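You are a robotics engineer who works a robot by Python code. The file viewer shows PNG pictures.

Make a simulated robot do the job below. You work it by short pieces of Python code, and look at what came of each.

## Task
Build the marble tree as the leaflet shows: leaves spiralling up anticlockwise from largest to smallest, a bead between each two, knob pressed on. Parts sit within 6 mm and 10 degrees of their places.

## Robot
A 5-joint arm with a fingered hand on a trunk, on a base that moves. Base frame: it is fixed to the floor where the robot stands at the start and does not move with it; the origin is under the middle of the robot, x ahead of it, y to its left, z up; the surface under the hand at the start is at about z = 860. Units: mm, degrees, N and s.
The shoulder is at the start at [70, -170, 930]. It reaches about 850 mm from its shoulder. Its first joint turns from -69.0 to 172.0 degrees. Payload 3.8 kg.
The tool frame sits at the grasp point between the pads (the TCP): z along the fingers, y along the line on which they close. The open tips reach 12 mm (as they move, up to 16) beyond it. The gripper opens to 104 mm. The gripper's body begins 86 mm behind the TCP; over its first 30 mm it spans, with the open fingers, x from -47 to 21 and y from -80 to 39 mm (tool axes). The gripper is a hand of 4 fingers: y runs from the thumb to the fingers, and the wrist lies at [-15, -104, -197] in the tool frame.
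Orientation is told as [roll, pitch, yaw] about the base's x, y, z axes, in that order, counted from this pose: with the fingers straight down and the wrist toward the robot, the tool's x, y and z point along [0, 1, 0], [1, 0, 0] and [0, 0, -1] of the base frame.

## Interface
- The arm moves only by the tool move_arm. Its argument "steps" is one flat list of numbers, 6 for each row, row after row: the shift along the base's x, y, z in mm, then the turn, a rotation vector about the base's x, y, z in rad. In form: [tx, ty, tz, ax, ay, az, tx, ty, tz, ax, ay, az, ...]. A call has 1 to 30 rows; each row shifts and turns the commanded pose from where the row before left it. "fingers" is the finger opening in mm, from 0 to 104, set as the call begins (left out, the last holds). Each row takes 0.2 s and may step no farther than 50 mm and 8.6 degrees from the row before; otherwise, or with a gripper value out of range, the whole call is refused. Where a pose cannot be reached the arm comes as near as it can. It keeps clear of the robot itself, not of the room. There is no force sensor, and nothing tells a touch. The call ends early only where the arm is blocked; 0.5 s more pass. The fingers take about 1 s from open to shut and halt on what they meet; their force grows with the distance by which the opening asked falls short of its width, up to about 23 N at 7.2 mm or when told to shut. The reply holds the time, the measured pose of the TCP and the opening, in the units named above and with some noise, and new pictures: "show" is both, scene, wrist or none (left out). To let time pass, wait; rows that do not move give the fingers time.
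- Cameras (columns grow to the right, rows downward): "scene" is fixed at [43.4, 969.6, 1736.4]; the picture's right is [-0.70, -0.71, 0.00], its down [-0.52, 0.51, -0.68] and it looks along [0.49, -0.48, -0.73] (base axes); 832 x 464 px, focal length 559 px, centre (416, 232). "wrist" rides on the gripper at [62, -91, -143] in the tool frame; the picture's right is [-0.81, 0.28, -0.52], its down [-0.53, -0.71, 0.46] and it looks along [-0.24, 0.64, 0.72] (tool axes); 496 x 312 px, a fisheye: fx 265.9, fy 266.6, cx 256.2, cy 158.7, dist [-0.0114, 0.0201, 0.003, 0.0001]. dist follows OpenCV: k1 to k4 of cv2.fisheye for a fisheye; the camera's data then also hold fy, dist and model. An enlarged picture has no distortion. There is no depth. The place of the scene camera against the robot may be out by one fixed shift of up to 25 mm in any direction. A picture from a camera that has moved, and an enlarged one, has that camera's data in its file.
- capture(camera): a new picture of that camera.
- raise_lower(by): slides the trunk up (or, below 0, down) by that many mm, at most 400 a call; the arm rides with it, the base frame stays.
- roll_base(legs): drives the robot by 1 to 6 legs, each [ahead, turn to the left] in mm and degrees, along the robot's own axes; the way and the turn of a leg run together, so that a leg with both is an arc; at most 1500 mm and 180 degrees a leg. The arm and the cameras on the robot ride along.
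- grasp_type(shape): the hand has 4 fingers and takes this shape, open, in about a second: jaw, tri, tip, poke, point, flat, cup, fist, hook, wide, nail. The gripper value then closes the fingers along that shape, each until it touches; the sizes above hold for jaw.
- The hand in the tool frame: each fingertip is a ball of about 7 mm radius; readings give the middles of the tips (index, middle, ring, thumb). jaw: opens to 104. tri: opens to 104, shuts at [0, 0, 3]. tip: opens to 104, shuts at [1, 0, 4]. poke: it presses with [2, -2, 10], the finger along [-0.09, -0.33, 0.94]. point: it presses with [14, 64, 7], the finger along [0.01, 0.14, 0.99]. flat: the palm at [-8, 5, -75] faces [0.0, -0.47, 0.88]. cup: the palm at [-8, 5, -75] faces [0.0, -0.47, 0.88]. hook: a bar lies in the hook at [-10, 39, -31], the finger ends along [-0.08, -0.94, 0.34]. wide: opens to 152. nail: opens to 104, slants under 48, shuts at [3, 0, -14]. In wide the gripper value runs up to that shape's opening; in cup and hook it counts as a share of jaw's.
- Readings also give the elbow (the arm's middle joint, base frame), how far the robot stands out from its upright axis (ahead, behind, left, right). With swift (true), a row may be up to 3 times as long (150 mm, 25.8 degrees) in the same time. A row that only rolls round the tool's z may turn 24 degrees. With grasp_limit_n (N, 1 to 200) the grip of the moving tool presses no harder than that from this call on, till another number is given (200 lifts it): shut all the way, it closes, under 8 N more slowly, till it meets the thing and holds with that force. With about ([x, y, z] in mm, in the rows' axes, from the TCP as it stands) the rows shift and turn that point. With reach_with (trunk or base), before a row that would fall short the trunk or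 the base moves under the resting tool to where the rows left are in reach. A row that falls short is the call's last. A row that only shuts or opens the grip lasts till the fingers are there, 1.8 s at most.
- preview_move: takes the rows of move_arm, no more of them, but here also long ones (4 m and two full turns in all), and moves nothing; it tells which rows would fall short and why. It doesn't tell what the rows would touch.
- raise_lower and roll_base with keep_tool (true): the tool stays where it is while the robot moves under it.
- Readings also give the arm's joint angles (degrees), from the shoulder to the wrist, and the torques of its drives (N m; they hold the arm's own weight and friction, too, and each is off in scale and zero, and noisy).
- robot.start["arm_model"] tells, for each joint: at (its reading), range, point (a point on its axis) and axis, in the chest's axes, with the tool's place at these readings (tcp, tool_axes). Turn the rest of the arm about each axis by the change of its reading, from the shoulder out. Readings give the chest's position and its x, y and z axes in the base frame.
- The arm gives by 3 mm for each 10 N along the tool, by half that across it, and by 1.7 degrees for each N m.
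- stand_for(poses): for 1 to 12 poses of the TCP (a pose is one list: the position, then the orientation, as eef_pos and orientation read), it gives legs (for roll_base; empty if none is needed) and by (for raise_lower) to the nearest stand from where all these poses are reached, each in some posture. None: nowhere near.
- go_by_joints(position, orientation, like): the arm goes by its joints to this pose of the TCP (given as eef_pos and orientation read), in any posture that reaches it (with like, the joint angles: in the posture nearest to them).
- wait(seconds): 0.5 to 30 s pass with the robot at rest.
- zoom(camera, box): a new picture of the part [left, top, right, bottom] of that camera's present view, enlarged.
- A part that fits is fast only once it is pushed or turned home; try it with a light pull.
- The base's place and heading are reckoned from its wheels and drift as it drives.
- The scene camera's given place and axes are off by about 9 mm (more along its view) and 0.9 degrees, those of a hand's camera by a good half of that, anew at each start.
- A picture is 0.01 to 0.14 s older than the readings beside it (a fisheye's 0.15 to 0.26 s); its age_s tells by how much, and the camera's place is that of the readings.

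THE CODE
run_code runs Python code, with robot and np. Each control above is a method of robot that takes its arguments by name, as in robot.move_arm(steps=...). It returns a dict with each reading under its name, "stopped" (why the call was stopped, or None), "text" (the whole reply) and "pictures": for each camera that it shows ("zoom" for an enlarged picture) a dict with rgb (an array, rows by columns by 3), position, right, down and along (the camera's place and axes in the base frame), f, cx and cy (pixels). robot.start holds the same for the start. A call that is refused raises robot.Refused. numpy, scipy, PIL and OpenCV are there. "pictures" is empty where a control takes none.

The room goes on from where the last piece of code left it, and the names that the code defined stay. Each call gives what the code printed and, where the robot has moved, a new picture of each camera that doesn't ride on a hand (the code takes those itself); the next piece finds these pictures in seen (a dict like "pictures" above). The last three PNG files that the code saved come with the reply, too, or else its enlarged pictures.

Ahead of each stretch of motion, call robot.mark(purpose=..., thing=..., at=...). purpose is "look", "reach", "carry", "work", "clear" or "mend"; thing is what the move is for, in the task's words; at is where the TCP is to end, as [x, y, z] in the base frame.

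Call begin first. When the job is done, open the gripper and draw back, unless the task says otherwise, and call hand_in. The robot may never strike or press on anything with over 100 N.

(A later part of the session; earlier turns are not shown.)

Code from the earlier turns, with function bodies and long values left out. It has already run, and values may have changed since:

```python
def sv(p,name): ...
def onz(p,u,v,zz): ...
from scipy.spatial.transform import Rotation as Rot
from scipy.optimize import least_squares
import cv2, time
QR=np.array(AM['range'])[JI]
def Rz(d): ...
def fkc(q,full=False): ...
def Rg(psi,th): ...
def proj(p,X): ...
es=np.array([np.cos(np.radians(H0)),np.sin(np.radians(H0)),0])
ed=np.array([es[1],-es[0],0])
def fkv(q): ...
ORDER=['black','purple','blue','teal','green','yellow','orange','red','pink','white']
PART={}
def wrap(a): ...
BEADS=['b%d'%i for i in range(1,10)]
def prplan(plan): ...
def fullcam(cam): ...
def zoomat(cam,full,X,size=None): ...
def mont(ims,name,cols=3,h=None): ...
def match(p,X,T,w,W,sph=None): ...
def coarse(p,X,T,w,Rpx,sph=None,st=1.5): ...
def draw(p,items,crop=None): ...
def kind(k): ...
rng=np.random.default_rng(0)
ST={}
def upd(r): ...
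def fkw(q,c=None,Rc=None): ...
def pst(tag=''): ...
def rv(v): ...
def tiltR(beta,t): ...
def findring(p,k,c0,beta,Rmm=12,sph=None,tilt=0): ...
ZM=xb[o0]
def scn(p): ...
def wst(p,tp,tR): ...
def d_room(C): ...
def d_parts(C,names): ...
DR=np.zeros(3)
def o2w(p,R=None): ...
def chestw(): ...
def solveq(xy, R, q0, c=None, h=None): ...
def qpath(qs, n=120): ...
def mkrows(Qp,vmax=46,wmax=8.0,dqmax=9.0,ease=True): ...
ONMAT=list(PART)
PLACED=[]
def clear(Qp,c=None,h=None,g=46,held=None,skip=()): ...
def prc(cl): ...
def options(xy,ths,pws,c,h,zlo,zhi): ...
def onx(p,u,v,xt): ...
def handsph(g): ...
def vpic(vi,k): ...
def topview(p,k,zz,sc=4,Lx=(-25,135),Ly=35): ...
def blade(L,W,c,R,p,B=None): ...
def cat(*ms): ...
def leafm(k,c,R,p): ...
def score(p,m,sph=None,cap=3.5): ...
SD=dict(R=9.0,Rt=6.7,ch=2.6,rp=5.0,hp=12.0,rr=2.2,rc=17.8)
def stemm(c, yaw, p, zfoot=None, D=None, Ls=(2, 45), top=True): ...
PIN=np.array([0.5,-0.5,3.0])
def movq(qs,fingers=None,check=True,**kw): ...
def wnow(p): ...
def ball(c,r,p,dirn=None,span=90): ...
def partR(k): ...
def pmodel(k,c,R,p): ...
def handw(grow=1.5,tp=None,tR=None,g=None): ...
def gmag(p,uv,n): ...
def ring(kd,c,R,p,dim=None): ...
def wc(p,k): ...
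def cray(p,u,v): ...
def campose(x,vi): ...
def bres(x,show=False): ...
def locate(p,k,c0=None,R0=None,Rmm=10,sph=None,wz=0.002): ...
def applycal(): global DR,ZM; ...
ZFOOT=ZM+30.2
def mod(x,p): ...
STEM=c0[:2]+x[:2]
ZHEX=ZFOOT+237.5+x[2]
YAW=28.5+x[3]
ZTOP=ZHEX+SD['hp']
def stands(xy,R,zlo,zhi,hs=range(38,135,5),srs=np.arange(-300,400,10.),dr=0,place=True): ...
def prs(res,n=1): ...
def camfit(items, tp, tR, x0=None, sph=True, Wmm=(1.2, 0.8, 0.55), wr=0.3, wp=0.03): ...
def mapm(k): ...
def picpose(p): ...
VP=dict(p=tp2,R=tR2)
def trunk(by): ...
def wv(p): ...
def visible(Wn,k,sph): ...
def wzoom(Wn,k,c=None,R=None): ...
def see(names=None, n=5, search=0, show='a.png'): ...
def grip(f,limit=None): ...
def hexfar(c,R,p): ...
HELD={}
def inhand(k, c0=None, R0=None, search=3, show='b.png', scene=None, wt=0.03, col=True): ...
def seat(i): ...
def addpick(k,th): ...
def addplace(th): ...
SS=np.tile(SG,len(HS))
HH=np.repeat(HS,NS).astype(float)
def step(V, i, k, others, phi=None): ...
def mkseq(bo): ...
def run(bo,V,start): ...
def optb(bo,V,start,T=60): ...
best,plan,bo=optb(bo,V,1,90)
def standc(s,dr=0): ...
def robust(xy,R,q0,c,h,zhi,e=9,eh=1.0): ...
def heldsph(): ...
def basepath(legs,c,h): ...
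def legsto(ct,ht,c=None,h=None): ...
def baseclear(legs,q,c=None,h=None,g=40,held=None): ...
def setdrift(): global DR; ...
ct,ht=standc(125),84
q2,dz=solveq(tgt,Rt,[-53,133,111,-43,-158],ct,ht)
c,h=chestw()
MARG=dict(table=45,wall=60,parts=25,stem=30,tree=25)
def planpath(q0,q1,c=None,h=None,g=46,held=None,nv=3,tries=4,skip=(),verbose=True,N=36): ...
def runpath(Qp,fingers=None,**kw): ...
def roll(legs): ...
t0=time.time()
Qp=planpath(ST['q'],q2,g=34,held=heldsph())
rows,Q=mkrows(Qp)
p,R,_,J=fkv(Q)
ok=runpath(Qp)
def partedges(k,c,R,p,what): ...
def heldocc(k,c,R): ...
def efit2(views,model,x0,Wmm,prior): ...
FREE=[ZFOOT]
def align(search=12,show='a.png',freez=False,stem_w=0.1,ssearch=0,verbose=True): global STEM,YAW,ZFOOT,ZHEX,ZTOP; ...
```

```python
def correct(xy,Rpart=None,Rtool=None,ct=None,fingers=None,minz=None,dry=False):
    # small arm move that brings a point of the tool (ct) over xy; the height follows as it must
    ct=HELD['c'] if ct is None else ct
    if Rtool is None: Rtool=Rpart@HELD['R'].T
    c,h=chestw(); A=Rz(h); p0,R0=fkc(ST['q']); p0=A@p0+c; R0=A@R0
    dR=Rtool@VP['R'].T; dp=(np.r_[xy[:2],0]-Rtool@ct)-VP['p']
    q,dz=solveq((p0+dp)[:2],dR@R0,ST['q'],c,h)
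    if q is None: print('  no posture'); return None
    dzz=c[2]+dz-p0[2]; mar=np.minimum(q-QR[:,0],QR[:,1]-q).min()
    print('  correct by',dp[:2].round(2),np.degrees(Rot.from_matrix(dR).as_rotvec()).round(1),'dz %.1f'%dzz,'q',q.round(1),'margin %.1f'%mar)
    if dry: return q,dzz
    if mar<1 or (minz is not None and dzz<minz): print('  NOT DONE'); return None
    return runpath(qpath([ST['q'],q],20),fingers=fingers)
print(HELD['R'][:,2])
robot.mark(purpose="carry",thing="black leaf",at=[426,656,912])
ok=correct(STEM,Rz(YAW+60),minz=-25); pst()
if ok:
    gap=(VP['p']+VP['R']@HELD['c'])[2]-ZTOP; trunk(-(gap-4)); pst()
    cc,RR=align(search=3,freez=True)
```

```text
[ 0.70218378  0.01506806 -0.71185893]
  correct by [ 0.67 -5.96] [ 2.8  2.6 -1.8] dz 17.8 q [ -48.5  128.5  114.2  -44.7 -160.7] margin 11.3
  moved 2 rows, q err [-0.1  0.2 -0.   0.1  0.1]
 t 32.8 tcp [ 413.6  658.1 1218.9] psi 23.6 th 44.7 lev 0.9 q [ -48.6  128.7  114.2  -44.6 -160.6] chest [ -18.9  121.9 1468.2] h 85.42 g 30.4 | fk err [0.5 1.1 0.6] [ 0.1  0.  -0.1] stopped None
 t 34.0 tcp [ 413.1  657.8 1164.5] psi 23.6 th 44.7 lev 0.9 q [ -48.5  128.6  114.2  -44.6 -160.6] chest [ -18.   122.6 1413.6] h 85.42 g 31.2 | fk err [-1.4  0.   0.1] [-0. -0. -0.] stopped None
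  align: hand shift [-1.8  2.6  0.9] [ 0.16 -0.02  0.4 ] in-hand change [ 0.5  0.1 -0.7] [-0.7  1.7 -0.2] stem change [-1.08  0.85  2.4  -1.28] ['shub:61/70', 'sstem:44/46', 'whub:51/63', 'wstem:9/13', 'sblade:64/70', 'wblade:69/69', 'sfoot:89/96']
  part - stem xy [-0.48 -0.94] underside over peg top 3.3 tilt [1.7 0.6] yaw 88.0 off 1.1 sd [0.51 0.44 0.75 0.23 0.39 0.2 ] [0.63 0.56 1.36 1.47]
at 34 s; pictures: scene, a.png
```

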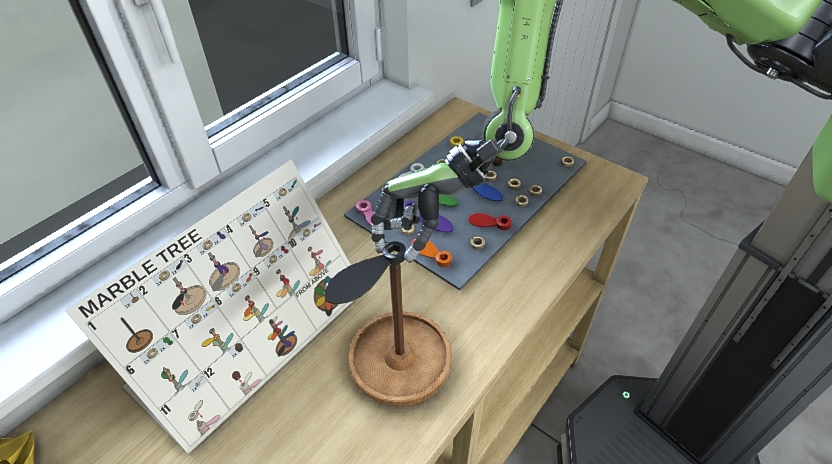

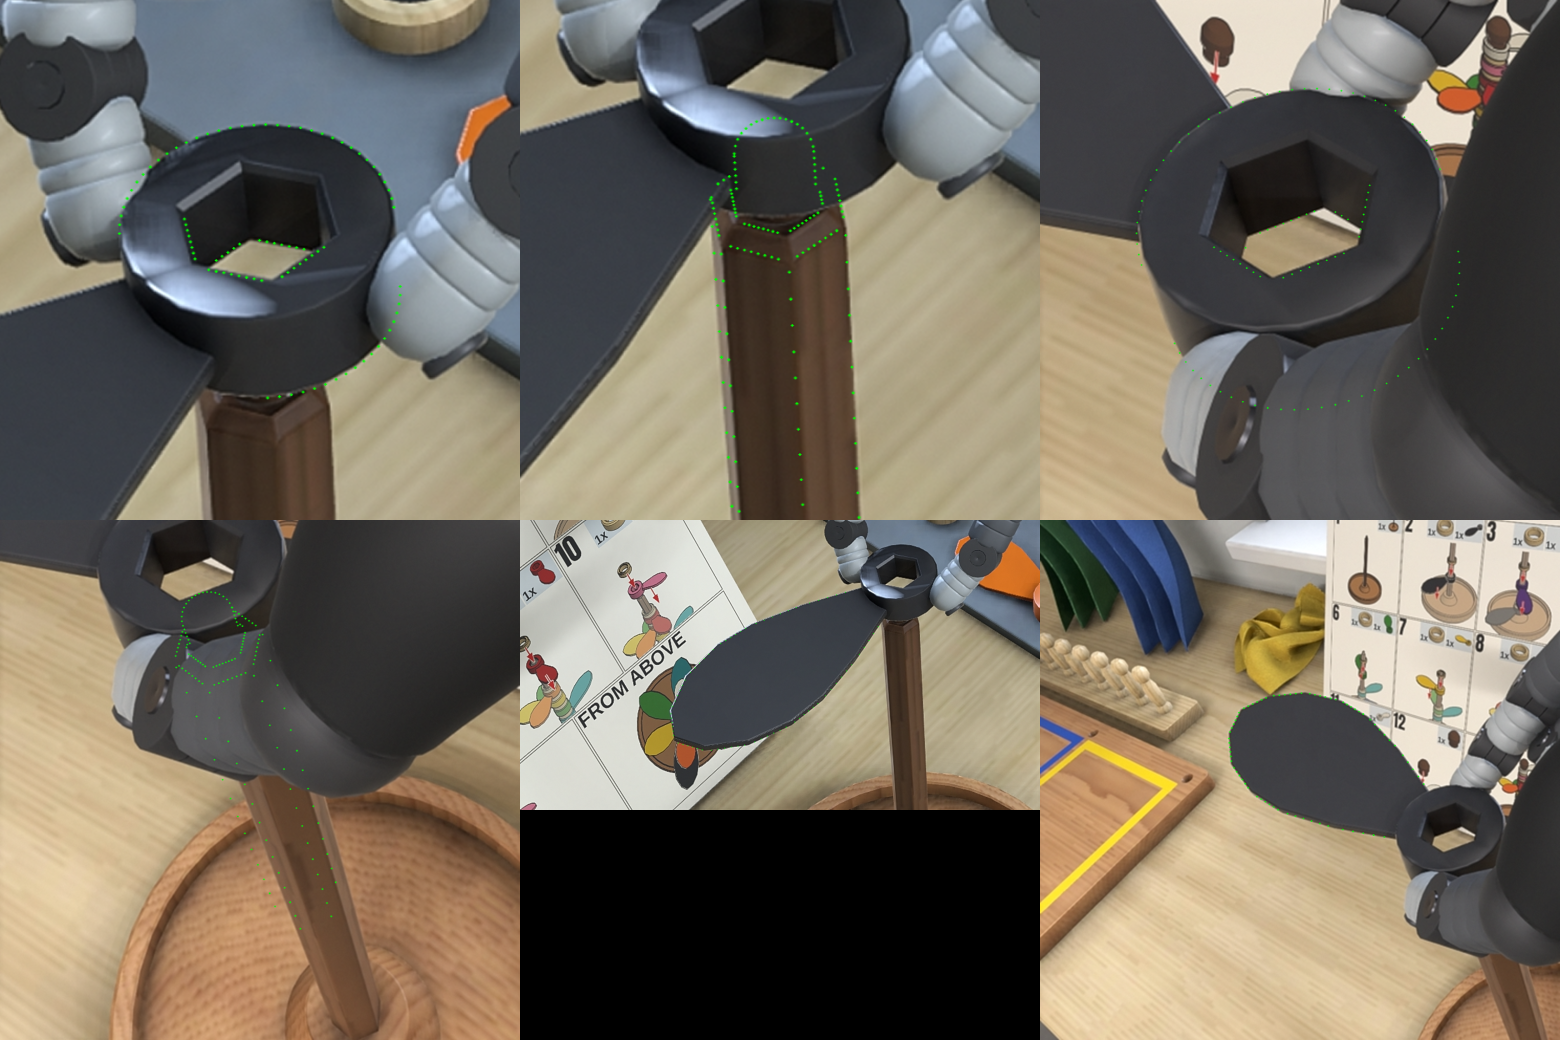

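```python
STEM=np.array([426.215,655.706]); ZHEX=1137.4; ZFOOT=ZHEX-237.6; ZTOP=ZHEX+SD['hp']; YAW=28.3; FREE[0]=ZFOOT
TREE=[]   # placed parts: name, place and axes relative to the stem
def treem(c,yaw,p,zfree):
    ms=[stemm(c,yaw,p,c[2]-237.6 if not TREE else None,Ls=(2,zfree*.5)),stemm(c,yaw,p,None,Ls=(zfree*.53,zfree),top=False)]
    return cat(*ms)
def leafs(c,yaw,p,n=3):
    ms=[blade(PART[k]['L'],PART[k]['W'],c+Rz(yaw)@cc,Rz(yaw)@RR,p) for k,cc,RR in [t for t in TREE if t[0] in ORDER][-n:]]
    return cat(*ms)
def stackocc():
    S=[[*STEM,zz,18.5] for zz in np.arange(ZFOOT+7,FREE[0]-6,8)]
    return np.array(S).reshape(-1,4)
def align(search=12,show='a.png',freez=False,ssearch=0,dsearch=7,update=True):
    global STEM,ZHEX,YAW,ZFOOT,ZTOP
    k=HELD['k']; lf=k in ORDER; tp,tR=VP['p'].copy(),VP['R'].copy(); SC=scn(fullcam('scene')); WF=fullcam('wrist')
    c=tp+tR@HELD['c']; R=tR@HELD['R']; sc_=np.r_[STEM,ZHEX]
    def V(p,tag,col=None): 
        if p is None: return None
        v=wc(scn(p) if tag[0]=='s' else wst(p,tp,tR),col); v['tag']=tag; return v
    a=V(zoomat('scene',SC,c+[0,0,5 if k!='knob' else 15],125),'shub',k if lf else None)
    if search:
        X,T,w=cat(*[partedges(k,c,R,a,wh) for wh in (['hub','blade'] if lf else ['hub'])]); s=a['f']/((c-a['position'])@a['along'])
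        d=coarse(a,X,T,w,search*s,None,st=1.5); sh=onz(a,*(proj(a,c)[0]+d),c[2])-c; tp=tp+sh; c=c+sh
    Wn=wst(WF,tp,tR); zfree=max(ZHEX-FREE[0]-5,3); below=max(ZHEX-c[2],0)
    vs=[a,V(zoomat('scene',SC,sc_-[0,0,15],125),'sstem'),V(zoomat('wrist',Wn,c+R@[0,0,7 if k!='knob' else 20],76),'whub',k if lf else None),V(zoomat('wrist',Wn,sc_-[0,0,min(zfree/2,70)+below],110),'wstem')]
    if lf: vs+=[V(zoomat('scene',SC,c+R@[PART[k]['L']*.55,0,7],160),'sblade',k),V(zoomat('wrist',Wn,c+R@[PART[k]['L']*.5,0,7],190),'wblade',k)]
    if not TREE: vs+=[V(zoomat('scene',SC,np.r_[STEM,ZFOOT+10],125),'sfoot')]
    vs=[v for v in vs if v is not None]; hs=handw(-1,tp,tR); ho=np.vstack([hs,heldocc(k,c,R)])
    so=np.array([[*STEM,zz,9.5] for zz in np.arange(ZHEX-below,ZTOP-3,7)]) if below>0 else np.zeros((0,4))
    mid=np.array([0,0,7.])
    def pose(x): A=rv([x[9],x[10],x[11]*lf]); return c+R@mid+x[6:9]-A@R@mid,A@R
    def mod(x,p):
        tag=p['tag']; q=p
        if tag[0]=='w': A=rv(x[3:6]); t=tp+x[:3]; q={'position':A@(p['position']-tp)+t}
        if tag=='sstem': m=stemm(sc_+x[12:15],YAW+x[15],q,Ls=(2,min(zfree,70)))
        elif tag=='wstem': m=treem(sc_+x[12:15],YAW+x[15],q,zfree)
        elif tag=='sfoot': m=stemm(sc_+x[12:15],YAW+x[15],q,ZFOOT+x[14],Ls=(185,228),top=False)
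        else: m=partedges(k,*pose(x),q,tag[1:])
        return ((m[0]-t)@A+tp,m[1]@A,m[2]) if tag[0]=='w' else m
    x0=np.zeros(16); VV={v['tag']:v for v in vs}
    if ssearch:
        v=VV['sstem']; X,T,w=mod(x0,v); s=v['f']/((sc_-v['position'])@v['along']); d=coarse(v,X,T,w,ssearch*s,ho,st=1.); x0[12:15]=onz(v,*(proj(v,sc_)[0]+d),ZHEX)-sc_
    if dsearch:
        dr=c-a['position']; dr/=np.linalg.norm(dr); ts=np.arange(-dsearch,dsearch+.01,.25); sc=[]
        for t_ in ts:
            x=x0.copy(); x[:3]=x[6:9]=dr*t_; sc.append(score(VV['wstem'],mod(x,VV['wstem']),ho,cap=5))
        sc=np.array(sc); t_=ts[sc.argmax()]; x0[:3]=x0[6:9]=dr*t_; print('  depth search %.1f score %.0f next %.0f'%(t_,sc.max(),sc[np.abs(ts-t_)>1.5].max()))
    pri=lambda x:np.r_[x[:2]*.02,(x[2]-x0[2])*(.1 if freez else .02),x[3:5]*1.0,x[5]*.3,(x[6:9]-x[:3])*.05,x[9:11]*.03,x[11]*.02,x[12:14]*.02,x[14]*(.1 if freez else 3),x[15]*.1]
    x,info,sd=efit2([(v,ho if v['tag'][1:] in('stem','foot') else np.vstack([hs,so])) for v in vs],mod,x0,(2,1.4,1,.7,.5),pri)
    shift=tp+x[:3]-VP['p']; cc,RR=pose(x); old=HELD['c'].copy(); tp2,tR2=tp+x[:3],rv(x[3:6])@tR; yaw=np.degrees(np.arctan2(RR[1,0],RR[0,0]))
    if show: mont([cv2.resize(draw(v,[mod(x,v)],None if v['tag'][0]=='w' or 'blade' in v['tag'] else 150),(480,480) if v['tag']!='sblade' else (480,268),interpolation=cv2.INTER_AREA) for v in vs[:6]],show,3 if lf else 4)
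    print('  align: hand shift',shift.round(1),x[3:6].round(2),'in-hand change',(tR2.T@(cc-tp2)-old).round(1),x[9:12].round(1),'stem change',x[12:16].round(2),info)
    print('  part - stem xy',(cc[:2]-STEM-x[12:14]).round(2),'underside over peg top %.1f'%(cc[2]-ZTOP-x[14]),'tilt',np.degrees(np.arcsin(RR[:2,2])).round(1),('yaw %.1f off %.1f'%(yaw,wrap(yaw-YAW-x[15]-60*(1+ORDER.index(k)))) if lf else ''),'sd',sd[6:12].round(2),sd[12:].round(2))
    if update:
        VP.update(p=tp2,R=tR2); HELD.update(c=tR2.T@(cc-tp2),R=tR2.T@RR)
        STEM=STEM+x[12:14]; ZHEX+=x[14]; ZFOOT+=x[14]; FREE[0]+=x[14]; ZTOP=ZHEX+SD['hp']; YAW+=x[15]
    return cc,RR
cc,RR=align(search=3,dsearch=10); print(VP['p'],ST['p'])
```

```text
depth search -2.5 score 266 next 140
  align: hand shift [-1.7  0.8  2.7] [ 0.22 -0.2   0.27] in-hand change [-0.3  0.4  0.7] [0.4 0.4 0.4] stem change [ 0.03 -0.03 -0.    0.16] ['shub:66/72', 'sstem:64/66', 'whub:63/70', 'wstem:135/153', 'sblade:61/68', 'wblade:64/69', 'sfoot:121/128']
  part - stem xy [-2.96  1.25] underside over peg top 7.8 tilt [2.1 0.2] yaw 88.4 off -0.0 sd [0.18 0.16 0.27 0.18 0.35 0.16] [0.09 0.08 0.1  0.56]
[ 424.63791734  654.72547746 1165.97777841] [ 413.1  657.8 1164.5]
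at 34 s; pictures: a.png
```

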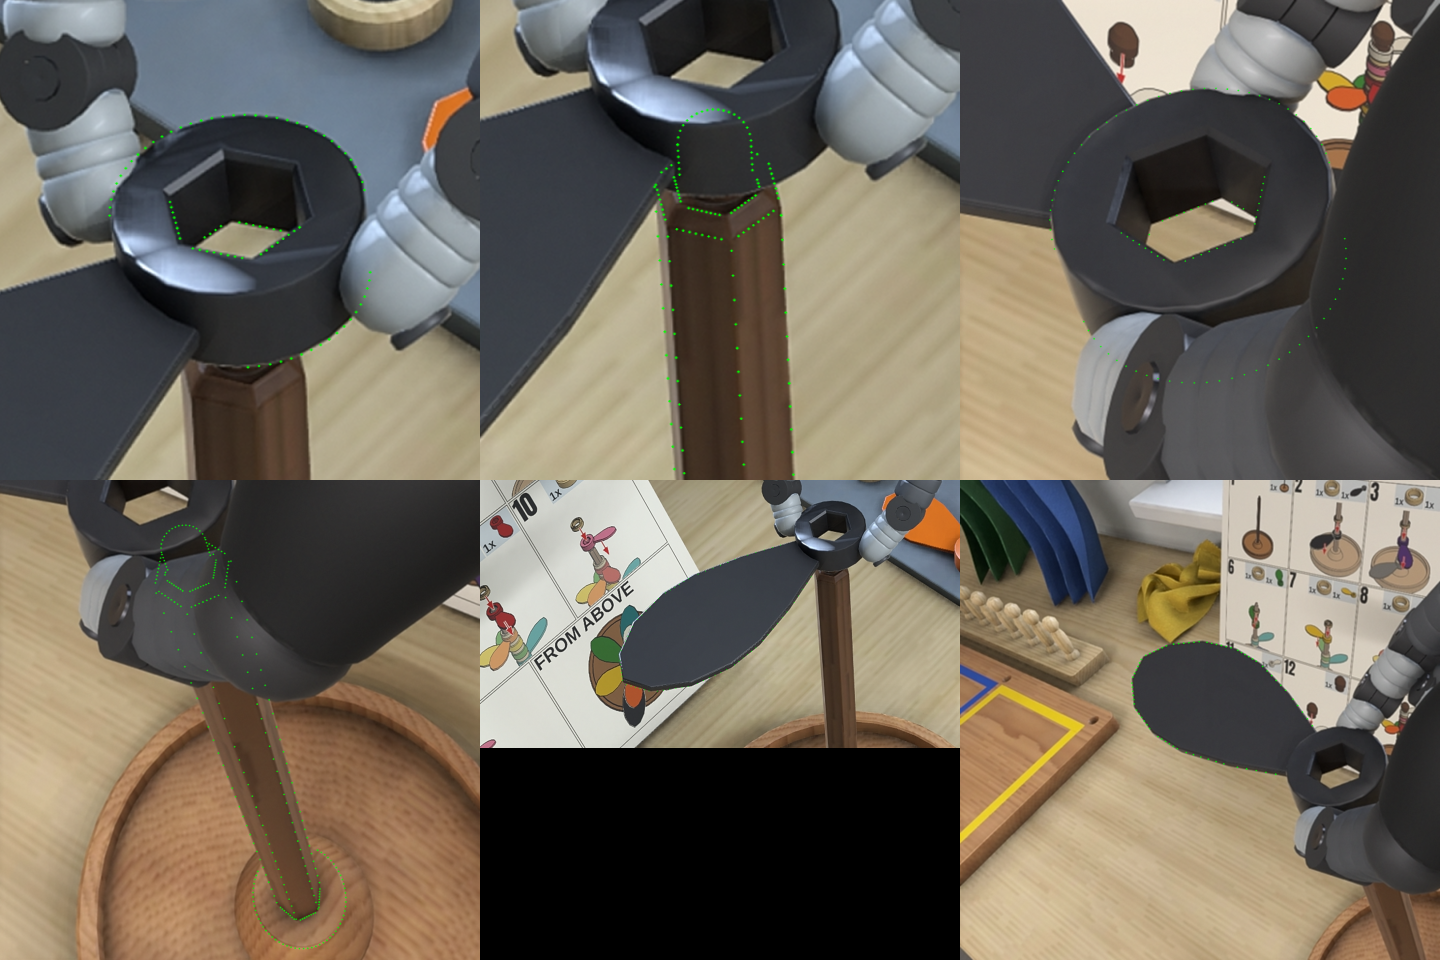

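```python
print(HELD['R'][:,2])
ok=correct(STEM,Rz(YAW+60)@rv(0.3*np.degrees(Rot.from_matrix(Rz(-YAW-60)@RR).as_rotvec())),minz=-6); pst()
cc,RR=align(search=2)
```

```text
[ 0.69710992  0.0565098  -0.71480135]
  correct by [ 2.71 -1.27] [ 0.1 -1.5  0. ] dz 0.6 q [ -48.5  128.4  114.5  -45.9 -161.9] margin 10.1
  moved 2 rows, q err [-0.2  0.1  0.   0.   0.2]
 t 34.8 tcp [ 415.9  657.6 1163.4] psi 23.7 th 44.2 lev 2.0 q [ -48.7  128.5  114.5  -45.9 -161.7] chest [ -17.8  122.8 1413.6] h 85.42 g 31.5 | fk err [-0.8  1.2 -0.2] [-0.   0.1  0.1] stopped None
  depth search 0.5 score 267 next 141
  align: hand shift [-1.4  0.   0.3] [-0.15  0.21 -0.21] in-hand change [-0.9  0.1  0.7] [ 0.1 -0.1  0.2] stem change [ 0.02 -0.01  0.    0.06] ['shub:65/73', 'sstem:79/86', 'whub:65/68', 'wstem:126/142', 'sblade:66/69', 'wblade:53/69', 'sfoot:121/128']
  part - stem xy [-1.1   0.06] underside over peg top 7.3 tilt [ 0.5 -0. ] yaw 88.6 off 0.1 sd [0.17 0.15 0.26 0.18 0.38 0.16] [0.09 0.08 0.1  0.56]
at 35 s; pictures: scene, a.png
```

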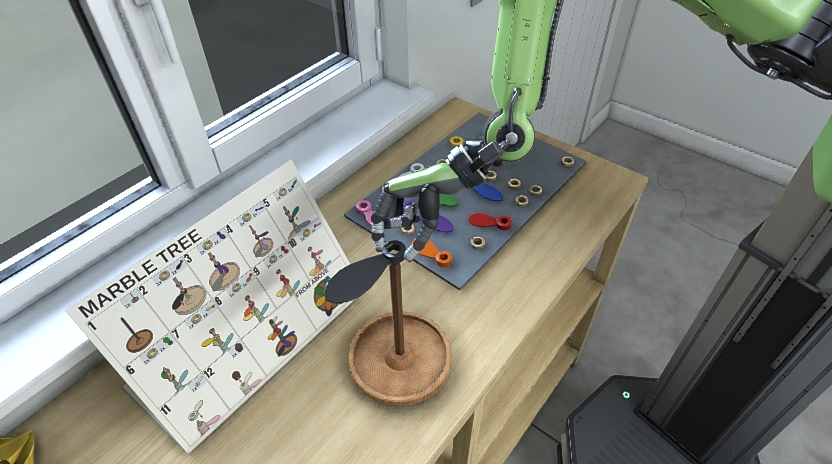

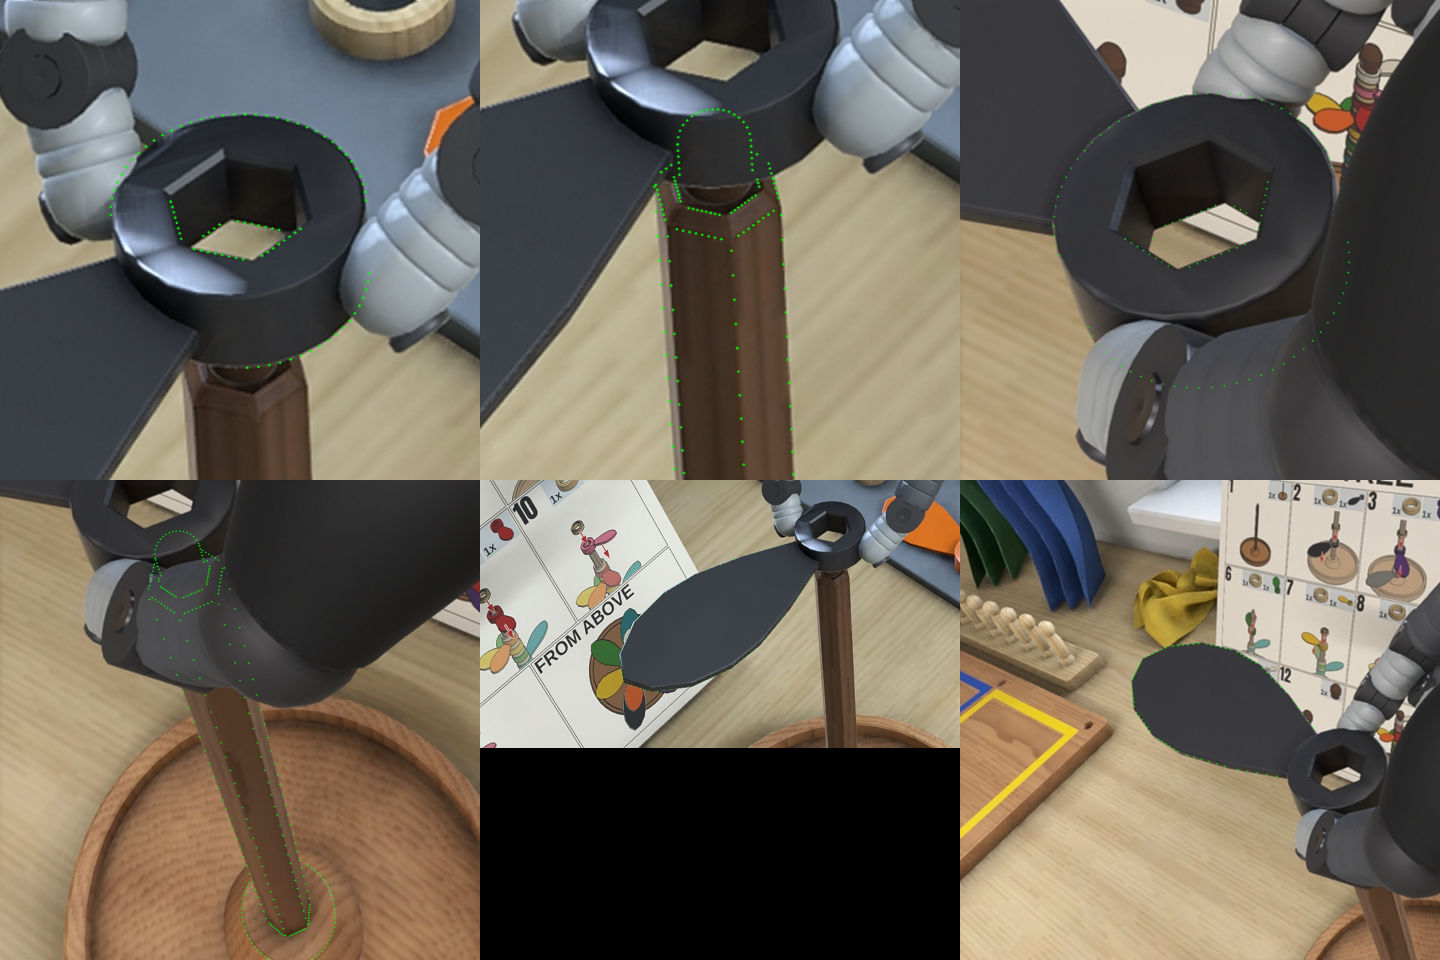

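```python
trunk(-40); pst(); print(ST['tau'])
cc,RR=align(search=3,ssearch=3,dsearch=5)
```

```text
t 35.9 tcp [ 416.9  656.4 1125. ] psi 23.6 th 44.2 lev 2.1 q [ -48.7  128.5  114.3  -45.8 -161.7] chest [ -19.4  123.6 1374. ] h 85.42 g 31.4 | fk err [ 0.7 -1.5  0.4] [-0.1  0.1  0. ] stopped None
[11.44  4.79 -1.11 -0.34  0.15]
  depth search -1.2 score 281 next 133
  align: hand shift [1.5 0.7 0.2] [ 0.   -0.01  0.  ] in-hand change [-0.4 -0.3 -1.1] [-0.  -2.7  0.9] stem change [-0.03  0.01 -0.01 -0.08] ['shub:49/52', 'sstem:110/115', 'whub:26/33', 'wstem:150/172', 'sblade:66/70', 'wblade:66/68', 'sfoot:121/128']
  part - stem xy [ 0.6  -0.35] underside over peg top -31.9 tilt [-2.2  0. ] yaw 89.5 off 1.1 sd [0.17 0.13 0.26 0.2  0.45 0.16] [0.08 0.08 0.1  0.6 ]
at 36 s; pictures: scene, a.png
```

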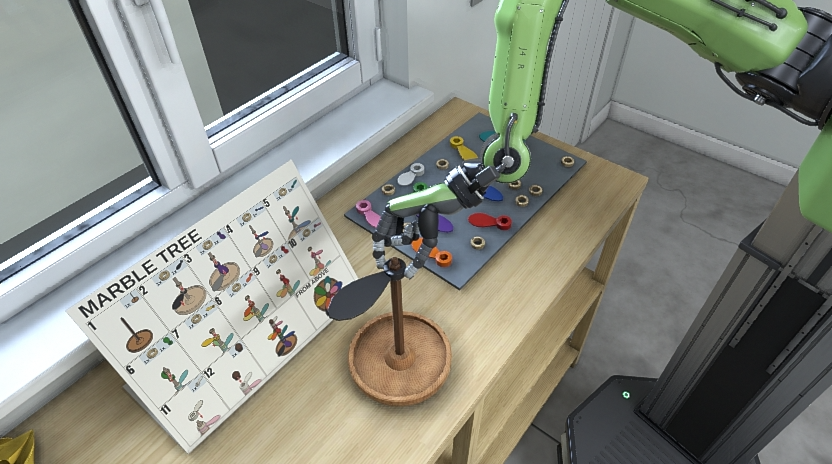

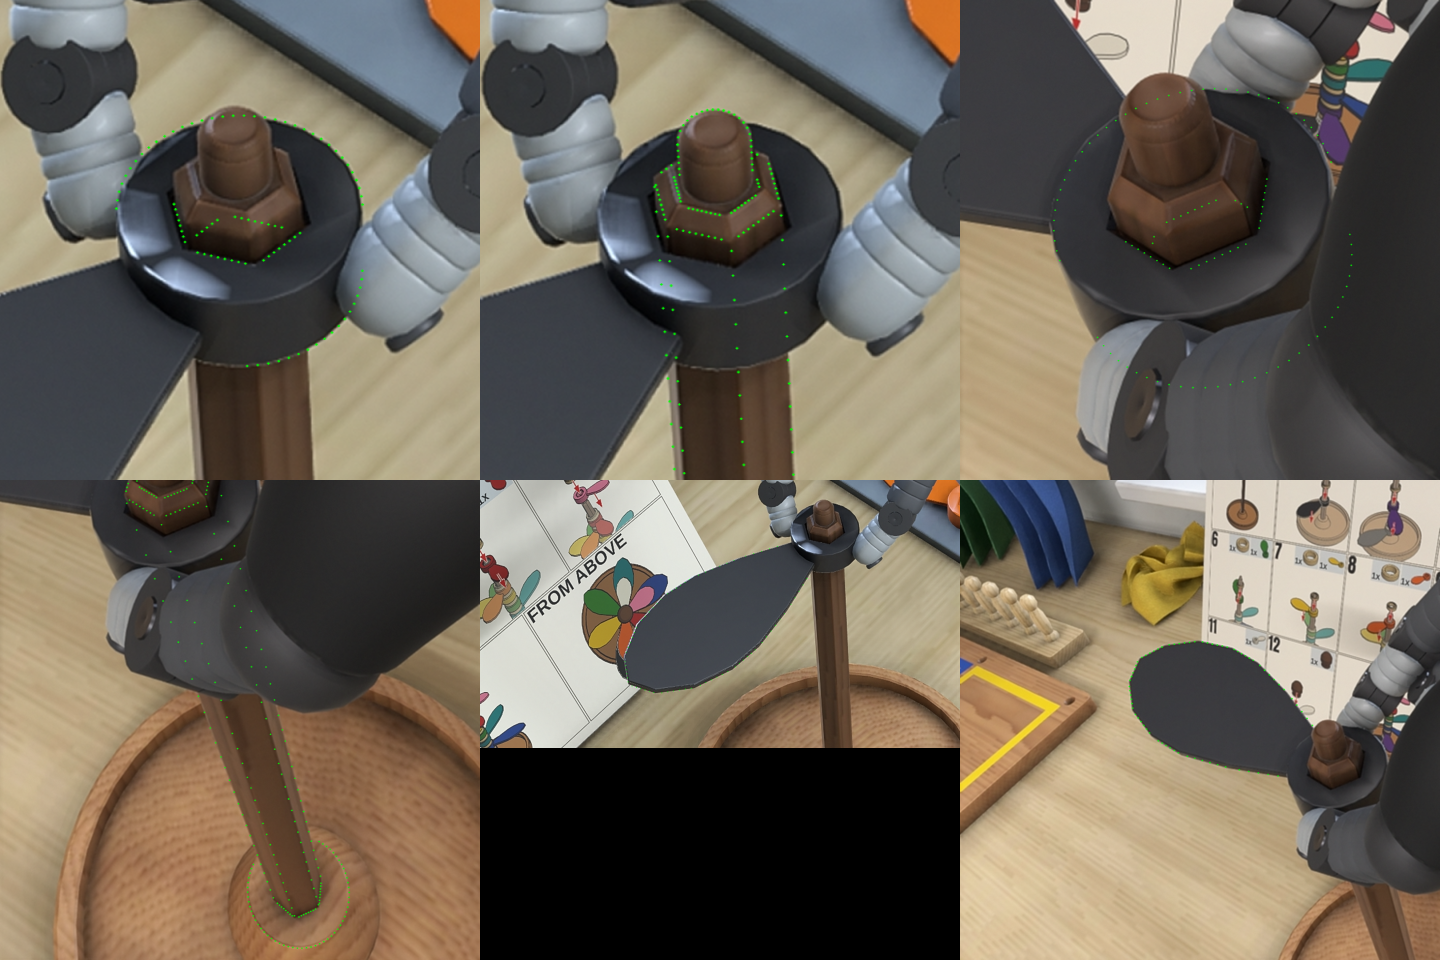

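```python
prc(clear(np.array([ST['q']]*2),np.array([chestw()[0],chestw()[0]-[0,0,217]]),chestw()[1],g=34))
trunk(-(cc[2]-ZFOOT)+0.3); pst(); print(ST['tau'])
SC=scn(fullcam('scene')); a=scn(zoomat('scene',SC,np.r_[STEM,ZFOOT+15],110)); c=VP['p']+VP['R']@HELD['c']; R=VP['R']@HELD['R']
Wn=wv(fullcam('wrist')); b=wv(zoomat('wrist',Wn,c+[0,0,7],150))
mont([draw(a,[ring('hub',np.r_[STEM,ZFOOT],R,a)])],'a.png',h=600); mont([b['rgb']],'b.png',h=600)
```

```text
{'table': (29, 1.0), 'wall': (116, 1.0), 'parts': (134, 1.0), 'stem': (6, 0.0), 'tree': (15, 1.0)}
 t 38.8 tcp [416.4 657.1 908.7] psi 23.6 th 44.3 lev 2.1 q [ -48.9  128.6  114.3  -45.8 -161.5] chest [ -18.9  123.  1158.9] h 85.42 g 30.4 | fk err [0.1 0.3 0.7] [0.1 0.1 0.1] stopped None
[12.04  5.01 -1.48 -0.3   0.18]
at 39 s; pictures: scene, a.png, b.png
```

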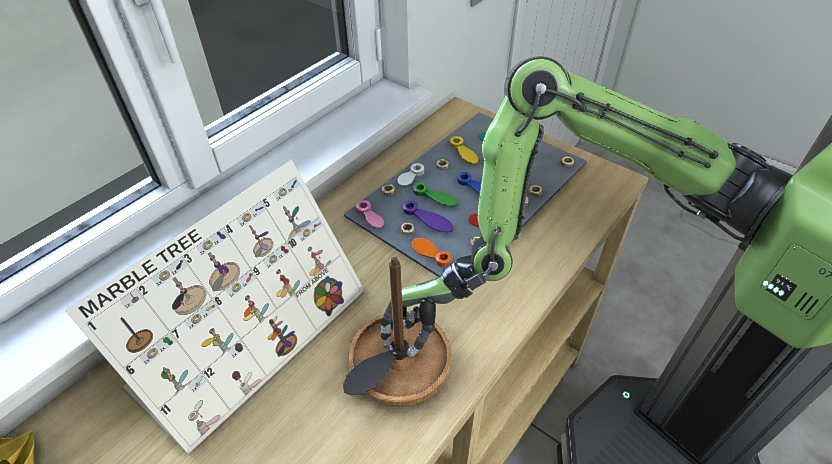

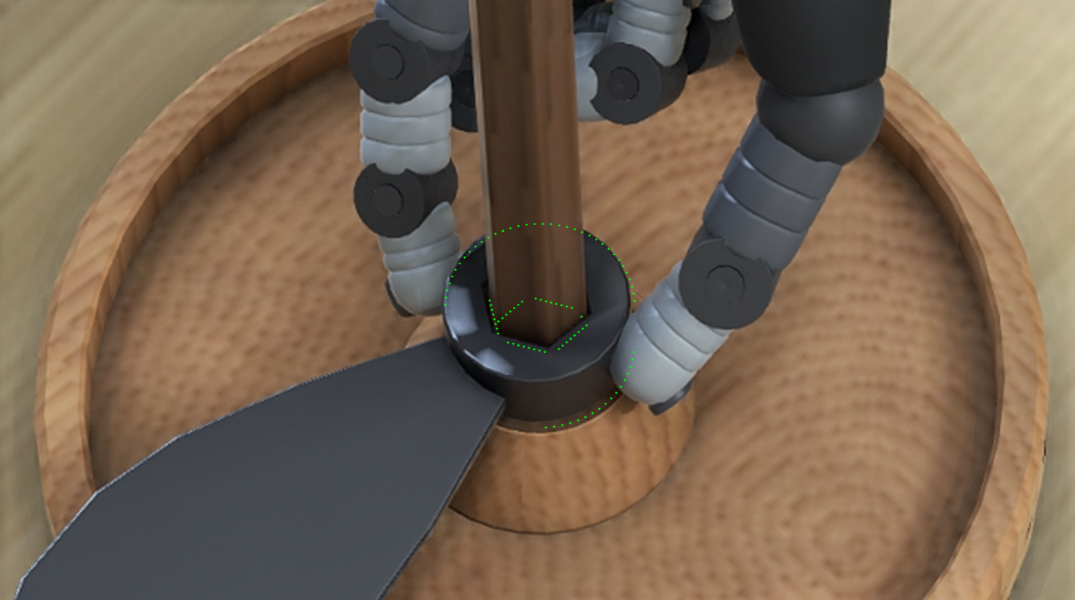

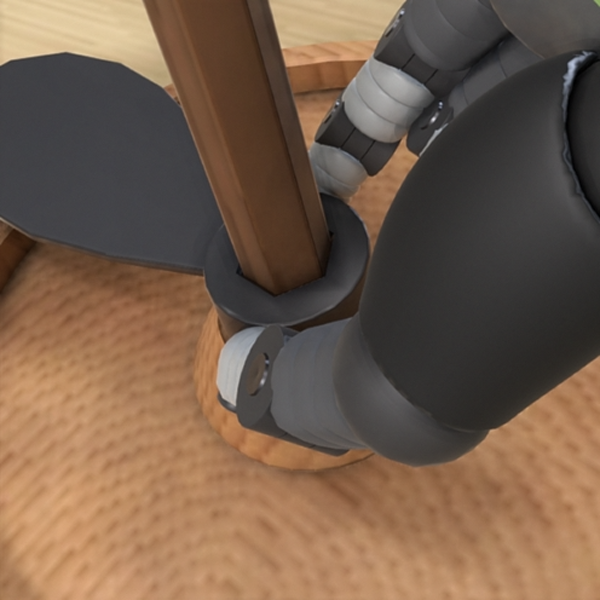

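```python
robot.mark(purpose="clear",thing="black leaf",at=[426,656,1180])
def placed():
    k=HELD['k']; i=len(PLACED); hh=14.3 if k in ORDER else 10.
    phi=YAW+60*(1+ORDER.index(k)) if k in ORDER else None
    TREE.append((k,np.array([0,0,FREE[0]-ZHEX]),Rz(phi-YAW) if phi is not None else np.eye(3))); FREE[0]+=hh; PLACED.append((k,phi,FREE[0])); HELD.clear()
r=grip(46); placed(); pst()
def nowV():
    c,h=chestw(); V=np.full((2,len(SS)),9e9); st=np.argmin(np.abs(SS-c@es)/20+np.abs(HH-h)/7); V[int(ST['q'][4]>-60),st]=0; return V
best,plan,bo=optb(bo,nowV(),1,40); print(best,bo); prplan(plan[:6])
```

```text
t 41.0 tcp [415.7 657.2 907.6] psi 23.4 th 44.1 lev 2.1 q [ -49.   128.6  114.2  -45.8 -161.5] chest [ -19.   123.3 1158.9] h 85.42 g 45.5 | fk err [-1.2  0.2  0.2] [ 0.   0.  -0.1] stopped None
71.17986043813117 ['b1', 'b9', 'b4', 'b5', 'b6', 'b3', 'b8', 'b2', 'b7']
b1     th30 al90 | pick s 120 h 83 psi  72 z 1336 [-59, 52, 24, 87, 78]        c0.8 | place s 120 h 83 psi  66 z 1338 [-35, 128, 92, 13, 161]      c1.4
purple th30 al55 | pick s 120 h 83 psi  64 z 1182 [-45, 89, 41, 60, 123]       c1.3 | place s-180 h113 psi  24 z 1248 [77, 47, 38, -74, 57]        c1.5
b9     th30 al90 | pick s-180 h113 psi  54 z 1380 [-37, 63, 61, 9, 124]        c0.7 | place s  40 h 98 psi  60 z 1444 [-45, 113, 84, 3, 160]       c0.9
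blue   th30 al49 | pick s  40 h 98 psi  54 z 1336 [-40, 59, 15, 66, 109]       c1.0 | place s  40 h 98 psi  78 z 1379 [-40, 114, 72, 29, 149]      c1.3
b4     th30 al90 | pick s  40 h 98 psi  66 z 1413 [-45, 49, 25, 67, 91]        c0.6 | place s  40 h 98 psi  66 z 1427 [-43, 113, 80, 11, 156]      c1.0
teal   th30 al61 | pick s 380 h 38 psi 267 z 1400 [7, 47, 44, -54, 133]        c0.7 | place s 380 h 76 psi 150 z 1430 [-58, 129, 71, 81, 79]       c1.2
at 41 s; pictures: scene
```

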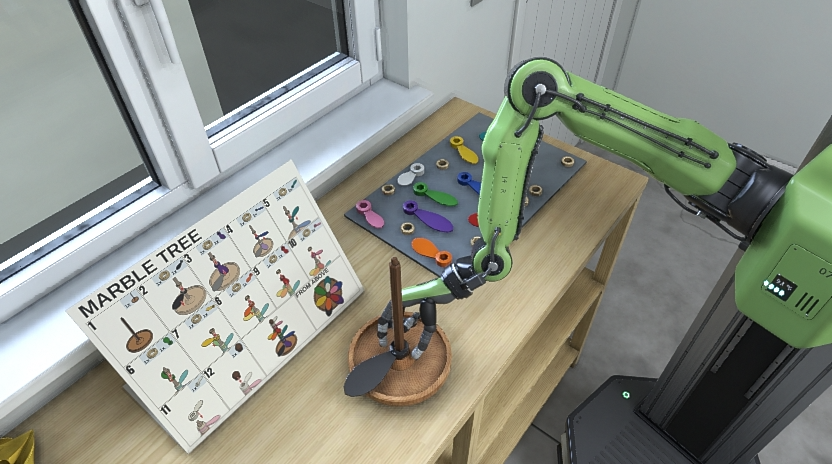

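```python
def gz(k): return ZM+(9.0 if k in ORDER else 7.6 if k in BEADS else 24)
def handclear(k,R,g=46):
    t=np.r_[PART[k]['p'],gz(k)]-R@PIN; Hs=handsph(g)[:16]; C=Hs[:,:3]@R.T+t
    return float((d_parts(C,[n for n in ONMAT if n!=k])-Hs[:,3]).min())
def pickopts(k,ths,pws,c=None,h=None):
    if c is None: c,h=chestw()
    out=[]
    for th in ths:
        for pw in pws:
            R=Rg(pw,th); t=np.r_[PART[k]['p'],gz(k)]-R@PIN; hc=handclear(k,R)
            if hc<2.5: continue
            for o in options(t[:2],[th],[pw],c,h,t[2],t[2]+35):
                cl=clear(o['q'][None],np.r_[c[:2],t[2]-o['dz']],h,skip=[k])
                if o['mar']>5 and o['c']<1.7 and cl['wall'][0]>18 and cl['stem'][0]>25 and cl['tree'][0]>15: out.append(dict(o,hc=hc,z=t[2]-o['dz']))
    return out
def placeopts(ths,pws,c=None,h=None):
    if c is None: c,h=chestw()
    out=[]
    for th in ths:
        for pw in pws:
            R=Rg(pw,th); t=np.r_[STEM,FREE[0]+8]-R@PIN
            for o in options(t[:2],[th],[pw],c,h,t[2],ZTOP+35):
                cl=clear(o['q'][None],np.r_[c[:2],t[2]-o['dz']],h,g=32)
                if o['mar']>5 and o['c']<1.8 and cl['wall'][0]>18 and cl['stem'][0]>1: out.append(dict(o,z=ZTOP+20-o['dz']))
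    return out
def pro(os_):
    for o in os_: print('  th',o['th'],'psi',o['pw'],o['q'].round(),'z',round(o['z']),'c %.2f'%o['c'],'mar',round(o['mar']),('hc %.0f'%o['hc']) if 'hc' in o else '')
print('pick'); pro(pickopts('b1',(30,35),range(0,360,6))); print('place'); pro(placeopts((30,35),range(0,360,3)))
```

```text
pick
  th 30 psi 36 [149. 142.  15. -87. -89.] z 1424 c 0.86 mar 5 hc 65
  th 30 psi 66 [-55.  48.  16.  89.  80.] z 1344 c 0.88 mar 11 hc 55
  th 30 psi 72 [-59.  51.  19.  90.  78.] z 1328 c 0.90 mar 7 hc 55
  th 35 psi 24 [160. 142.  37. -98. -81.] z 1406 c 1.08 mar 5 hc 66
  th 35 psi 30 [155. 141.  27. -96. -83.] z 1403 c 1.00 mar 6 hc 66
  th 35 psi 36 [149. 140.  18. -95. -84.] z 1393 c 0.90 mar 7 hc 64
  th 35 psi 72 [-59.  52.  15.  99.  82.] z 1294 c 1.10 mar 7 hc 53
place
  th 30 psi 48 [ 131.   24.   22. -107.   22.] z 879 c 1.39 mar 8 
  th 30 psi 54 [-42. 124. 100.  -7. 166.] z 1409 c 0.86 mar 6 
  th 30 psi 57 [-41. 124.  99.  -3. 164.] z 1401 c 0.93 mar 8 
  th 30 psi 60 [-40. 123.  97.   1. 161.] z 1392 c 1.00 mar 11 
  th 30 psi 63 [-39. 123.  96.   5. 159.] z 1382 c 1.07 mar 13 
  th 30 psi 66 [-38. 123.  94.   9. 157.] z 1371 c 1.16 mar 15 
  th 30 psi 69 [-36. 124.  92.  14. 156.] z 1359 c 1.27 mar 16 
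  th 30 psi 72 [-35. 124.  90.  18. 154.] z 1344 c 1.41 mar 18 
  th 30 psi 75 [-34. 125.  88.  23. 153.] z 1327 c 1.61 mar 19 
  th 35 psi 30 [ -54.  133.  107.  -35. -165.] z 1461 c 1.31 mar 7 
  th 35 psi 54 [-38. 120. 100.  -4. 165.] z 1388 c 0.99 mar 7 
  th 35 psi 57 [-37. 120.  99.   0. 163.] z 1380 c 1.06 mar 9 
  th 35 psi 60 [-36. 120.  97.   4. 161.] z 1370 c 1.15 mar 11 
  th 35 psi 63 [-35. 120.  95.   9. 160.] z 1359 c 1.24 mar 12 
  th 35 psi 66 [-34. 121.  93.  14. 158.] z 1346 c 1.36 mar 14 
  th 35 psi 69 [-33. 121.  91.  19. 157.] z 1331 c 1.52 mar 15 
  th 35 psi 72 [-31. 122.  88.  24. 157.] z 1311 c 1.77 mar 15
at 41 s; pictures: none, as the robot has not moved
```

```python
CUR={}
def hoverq(k,th,pw,q0,c=None,h=None):
    R=Rg(pw,th); t=np.r_[PART[k]['p'],gz(k)]-R@PIN; q,dz=solveq(t,R,q0,c,h); CUR.update(k=k,R=R,th=th,pw=pw)
    return q,t[2]-dz
def vclear(dz,g=46,held=None):
    c,h=chestw(); n=int(abs(dz)/10)+2
    cl=clear(np.array([ST['q']]*n),c+np.outer(np.linspace(0,dz,n),[0,0,1]),h,g,held); prc(cl); return cl
def report():
    k=CUR['k']; e=VP['p']+VP['R']@PIN-np.r_[PART[k]['p'],gz(k)]; y=VP['R'][:,1]; x=np.array([-y[1],y[0],0])
    print('  pinch - part',e.round(2),'along closing line %.1f across %.1f'%(e@y,e@x),'level %.1f'%np.degrees(np.arcsin(y[2]))); return e,e@y,e@x
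q1,zc=hoverq('b1',30,67,[-56,49,17,89,79]); print(q1,zc)
c,h=chestw(); dz=zc+30-c[2]; vclear(dz)
Qp=planpath(ST['q'],q1,c+[0,0,dz],h,g=45)
rows,Q=mkrows(Qp); p,R,_,J=fkv(Q); print((p@Rz(h).T+c+[0,0,dz])[::3].round(0).tolist()); print(np.linalg.svd(J,compute_uv=False)[:,-1].round(2))
```

```text
[-55.33362695  48.54006236  16.32680096  89.2092426   79.9875946 ] 1341.961127572311
{'table': (28, 0.0), 'wall': (115, 0.0), 'parts': (134, 0.0), 'stem': (12, 0.0), 'tree': (4, 0.0)}
  path 43 rows, 894 mm (straight 708), worst penalty 0.5 {'table': (30, 1.0), 'wall': (98, 0.61), 'parts': (23, 0.99), 'stem': (11, 0.0), 'tree': (158, 0.28)}
[[431.0, 651.0, 1121.0], [449.0, 600.0, 1087.0], [477.0, 545.0, 1058.0], [521.0, 515.0, 1035.0], [577.0, 499.0, 1012.0], [630.0, 480.0, 989.0], [669.0, 452.0, 967.0], [689.0, 413.0, 950.0], [692.0, 364.0, 943.0], [684.0, 304.0, 947.0], [668.0, 237.0, 957.0], [647.0, 166.0, 960.0], [618.0, 96.0, 952.0], [580.0, 34.0, 932.0], [538.0, -13.0, 911.0]]
[0.45 0.43 0.39 0.35 0.31 0.27 0.24 0.22 0.2  0.19 0.19 0.19 0.2  0.21 0.24 0.26 0.3  0.33 0.38 0.42 0.44 0.46 0.51 0.55 0.59 0.63 0.67 0.7  0.73 0.75 0.76 0.76 0.74 0.72 0.69 0.65 0.61 0.57 0.53
 0.49 0.45 0.42 0.4  0.39]
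at 41 s; pictures: none, as the robot has not moved
```

```python
robot.mark(purpose="reach",thing="bead",at=[*PART['b1']['p'].round().tolist(),879])
trunk(dz); ok=runpath(Qp,fingers=44); pst()
if ok:
    see(search=7); report(); setdrift()
    mont([fullcam('wrist')['rgb']],'w.png',h=624)
```

```text
PREVIEW would fall short: row 16, 19, 21, 22 (row 16: the arm can't take that pose from this posture; short by 9.0 mm and 4.0 degrees; another posture of the arm reaches the last pose; with reach_with the robot looks for a place from which the rows are in reach)
fingertips at the last pose, as now bent (base frame): [[664.0, 411.0, 922.0], [654.0, 385.0, 977.0], [643.0, 391.0, 991.0], [704.0, 410.0, 967.0]]
 t 43.9 tcp [ 415.8  657.6 1120.5] psi 23.6 th 44.1 lev 2.1 q [ -48.9  128.6  114.3  -45.8 -161.5] chest [ -19.7  123.7 1370.8] h 85.42 g 45.5 | fk err [0.4 0.1 0.7] [-0. -0.  0.] stopped None
at 44 s; pictures: scene
```

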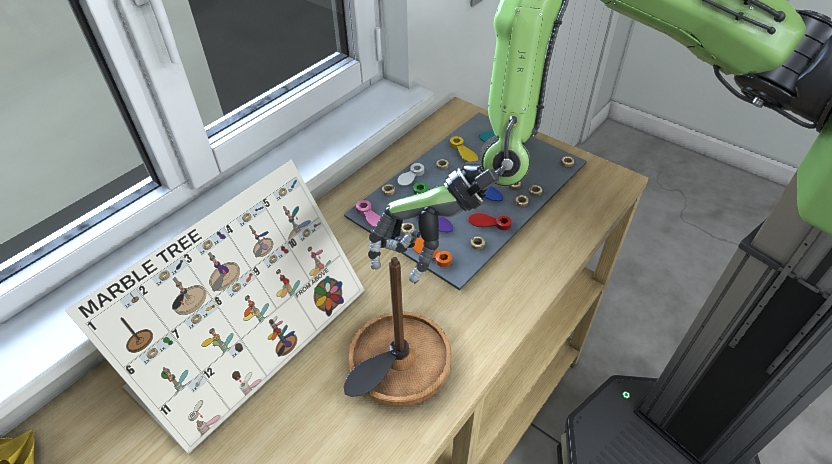

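```python
rows,Q=mkrows(Qp); print(Q[8:26].round())
def pv(rows):
    return robot.preview_move(steps=np.asarray(rows).ravel().tolist())['text'].split('\n')[0]
for n in (14,15,16,17,18): print(n,pv(rows[:n]))
r2,Q2=mkrows(Qp,dqmax=6,wmax=6); print(len(r2),pv(r2[:30])); print(Q2[18:31].round())
r3,Q3=mkrows(Qp,dqmax=14,wmax=14,vmax=90); print(len(r3),pv(r3[:30]))
```

```text
[[ -57.  107.  120.  -61. -121.]
 [ -57.  105.  118.  -59. -115.]
 [ -57.  103.  115.  -55. -109.]
 [ -57.  102.  111.  -51. -103.]
 [ -57.  100.  108.  -46.  -96.]
 [ -57.   99.  104.  -40.  -90.]
 [ -57.   97.  100.  -34.  -83.]
 [ -57.   96.   96.  -28.  -77.]
 [ -57.   95.   92.  -22.  -70.]
 [ -57.   94.   88.  -15.  -64.]
 [ -57.   93.   84.   -8.  -58.]
 [ -57.   92.   80.   -0.  -51.]
 [ -57.   92.   76.    7.  -45.]
 [ -58.   91.   73.   14.  -39.]
 [ -58.   90.   69.   21.  -32.]
 [ -58.   89.   65.   28.  -26.]
 [ -59.   88.   62.   35.  -20.]
 [ -59.   87.   58.   42.  -14.]]
14 every row is in reach
15 every row is in reach
16 would fall short: row 16 (row 16: the arm can't take that pose from this posture; short by 9.0 mm and 4.0 degrees; another posture of the arm reaches the last pose; with reach_with the robot looks for a place from which the rows are in reach)
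17 would fall short: row 16 (row 16: the arm can't take that pose from this posture; short by 9.0 mm and 4.0 degrees; another posture of the arm reaches the last pose; with reach_with the robot looks for a place from which the rows are in reach)
18 would fall short: row 16 (row 16: the arm can't take that pose from this posture; short by 9.0 mm and 4.0 degrees; another posture of the arm reaches the last pose; with reach_with the robot looks for a place from which the rows are in reach)
57 would fall short: row 25, 27, 29 (row 25: the arm can't take that pose from this posture; short by 11.0 mm and 6.0 degrees; another posture of the arm reaches the last pose; with reach_with the robot looks for a place from which the rows are in reach)
[[-57.  98. 102. -37. -86.]
 [-57.  97.  99. -32. -81.]
 [-57.  96.  96. -28. -76.]
 [-57.  95.  93. -23. -72.]
 [-57.  95.  90. -18. -67.]
 [-57.  94.  87. -13. -62.]
 [-57.  93.  84.  -7. -57.]
 [-57.  93.  81.  -2. -52.]
 [-57.  92.  78.   4. -48.]
 [-58.  91.  75.   9. -43.]
 [-58.  91.  72.  14. -38.]
 [-58.  90.  70.  20. -34.]
 [-58.  89.  67.  25. -29.]]
26 would fall short: row 9, 10, 12, 13, 14, 15, 16, 17, 18, 19, 20, 21, 22 (row 9: the arm can't take that pose from this posture; short by 25.0 mm and 10.0 degrees; another posture of the arm reaches the last pose; with reach_with the robot looks for a place from which the rows are in reach)
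at 44 s; pictures: scene
```

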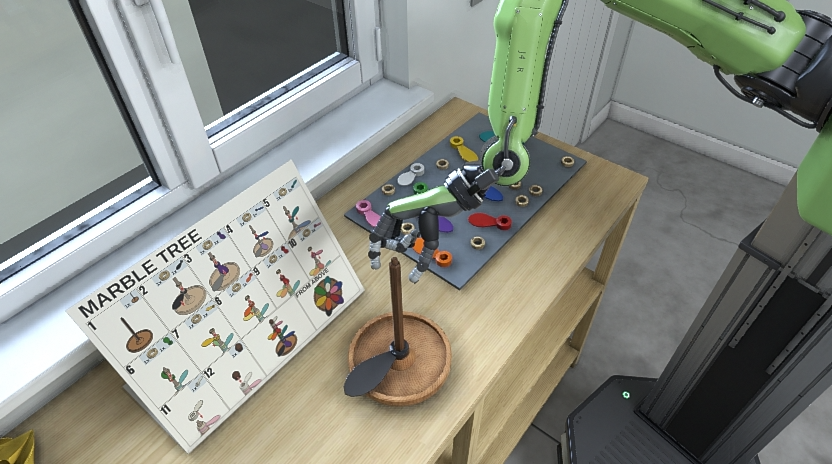

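```python
q0=ST['q'].copy()
def tst(name,qs,**kw):
    rows,Q=mkrows(qpath([q0]+qs),**kw); print(name,len(rows),pv(rows[:30])[:170])
tst('roll',[q0+[0,0,0,0,210]])
tst('pitch',[q0+[0,0,0,130,0]])
tst('j2',[q0+[0,-80,0,0,0]])
tst('j3',[q0+[0,0,-90,0,0]])
tst('j1',[q0+[80,0,0,0,0]])
tst('direct to row 20',[[-57,92,76,7,-45]])
tst('j1=-48',[[-48,92,76,7,-45]])
tst('j2=110',[[-50,110,76,7,-45]])
tst('j2=70',[[-50,70,76,7,-45]])
tst('j4=-40',[[-50,92,76,-40,-45]])
tst('j5=-150',[[-57,92,76,7,-150]])
```

```text
roll 29 every row is in reach
pitch 19 every row is in reach
j2 12 every row is in reach
j3 19 every row is in reach
j1 19 every row is in reach
direct to row 20 21 would fall short: row 16 (row 16: the arm can't take that pose from this posture; short by 12.0 mm and 4.0 degrees; another posture of the arm reaches the last pose; with
j1=-48 21 would fall short: row 19 (row 19: the arm can't take that pose from this posture; short by 23.0 mm and 8.0 degrees; another posture of the arm reaches the last pose; with
j2=110 19 every row is in reach
j2=70 24 would fall short: row 19 (row 19: the arm can't take that pose from this posture; short by 9.0 mm and 3.0 degrees; another posture of the arm reaches the last pose; with 
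j4=-40 21 every row is in reach
j5=-150 9 every row is in reach
at 44 s; pictures: scene
```

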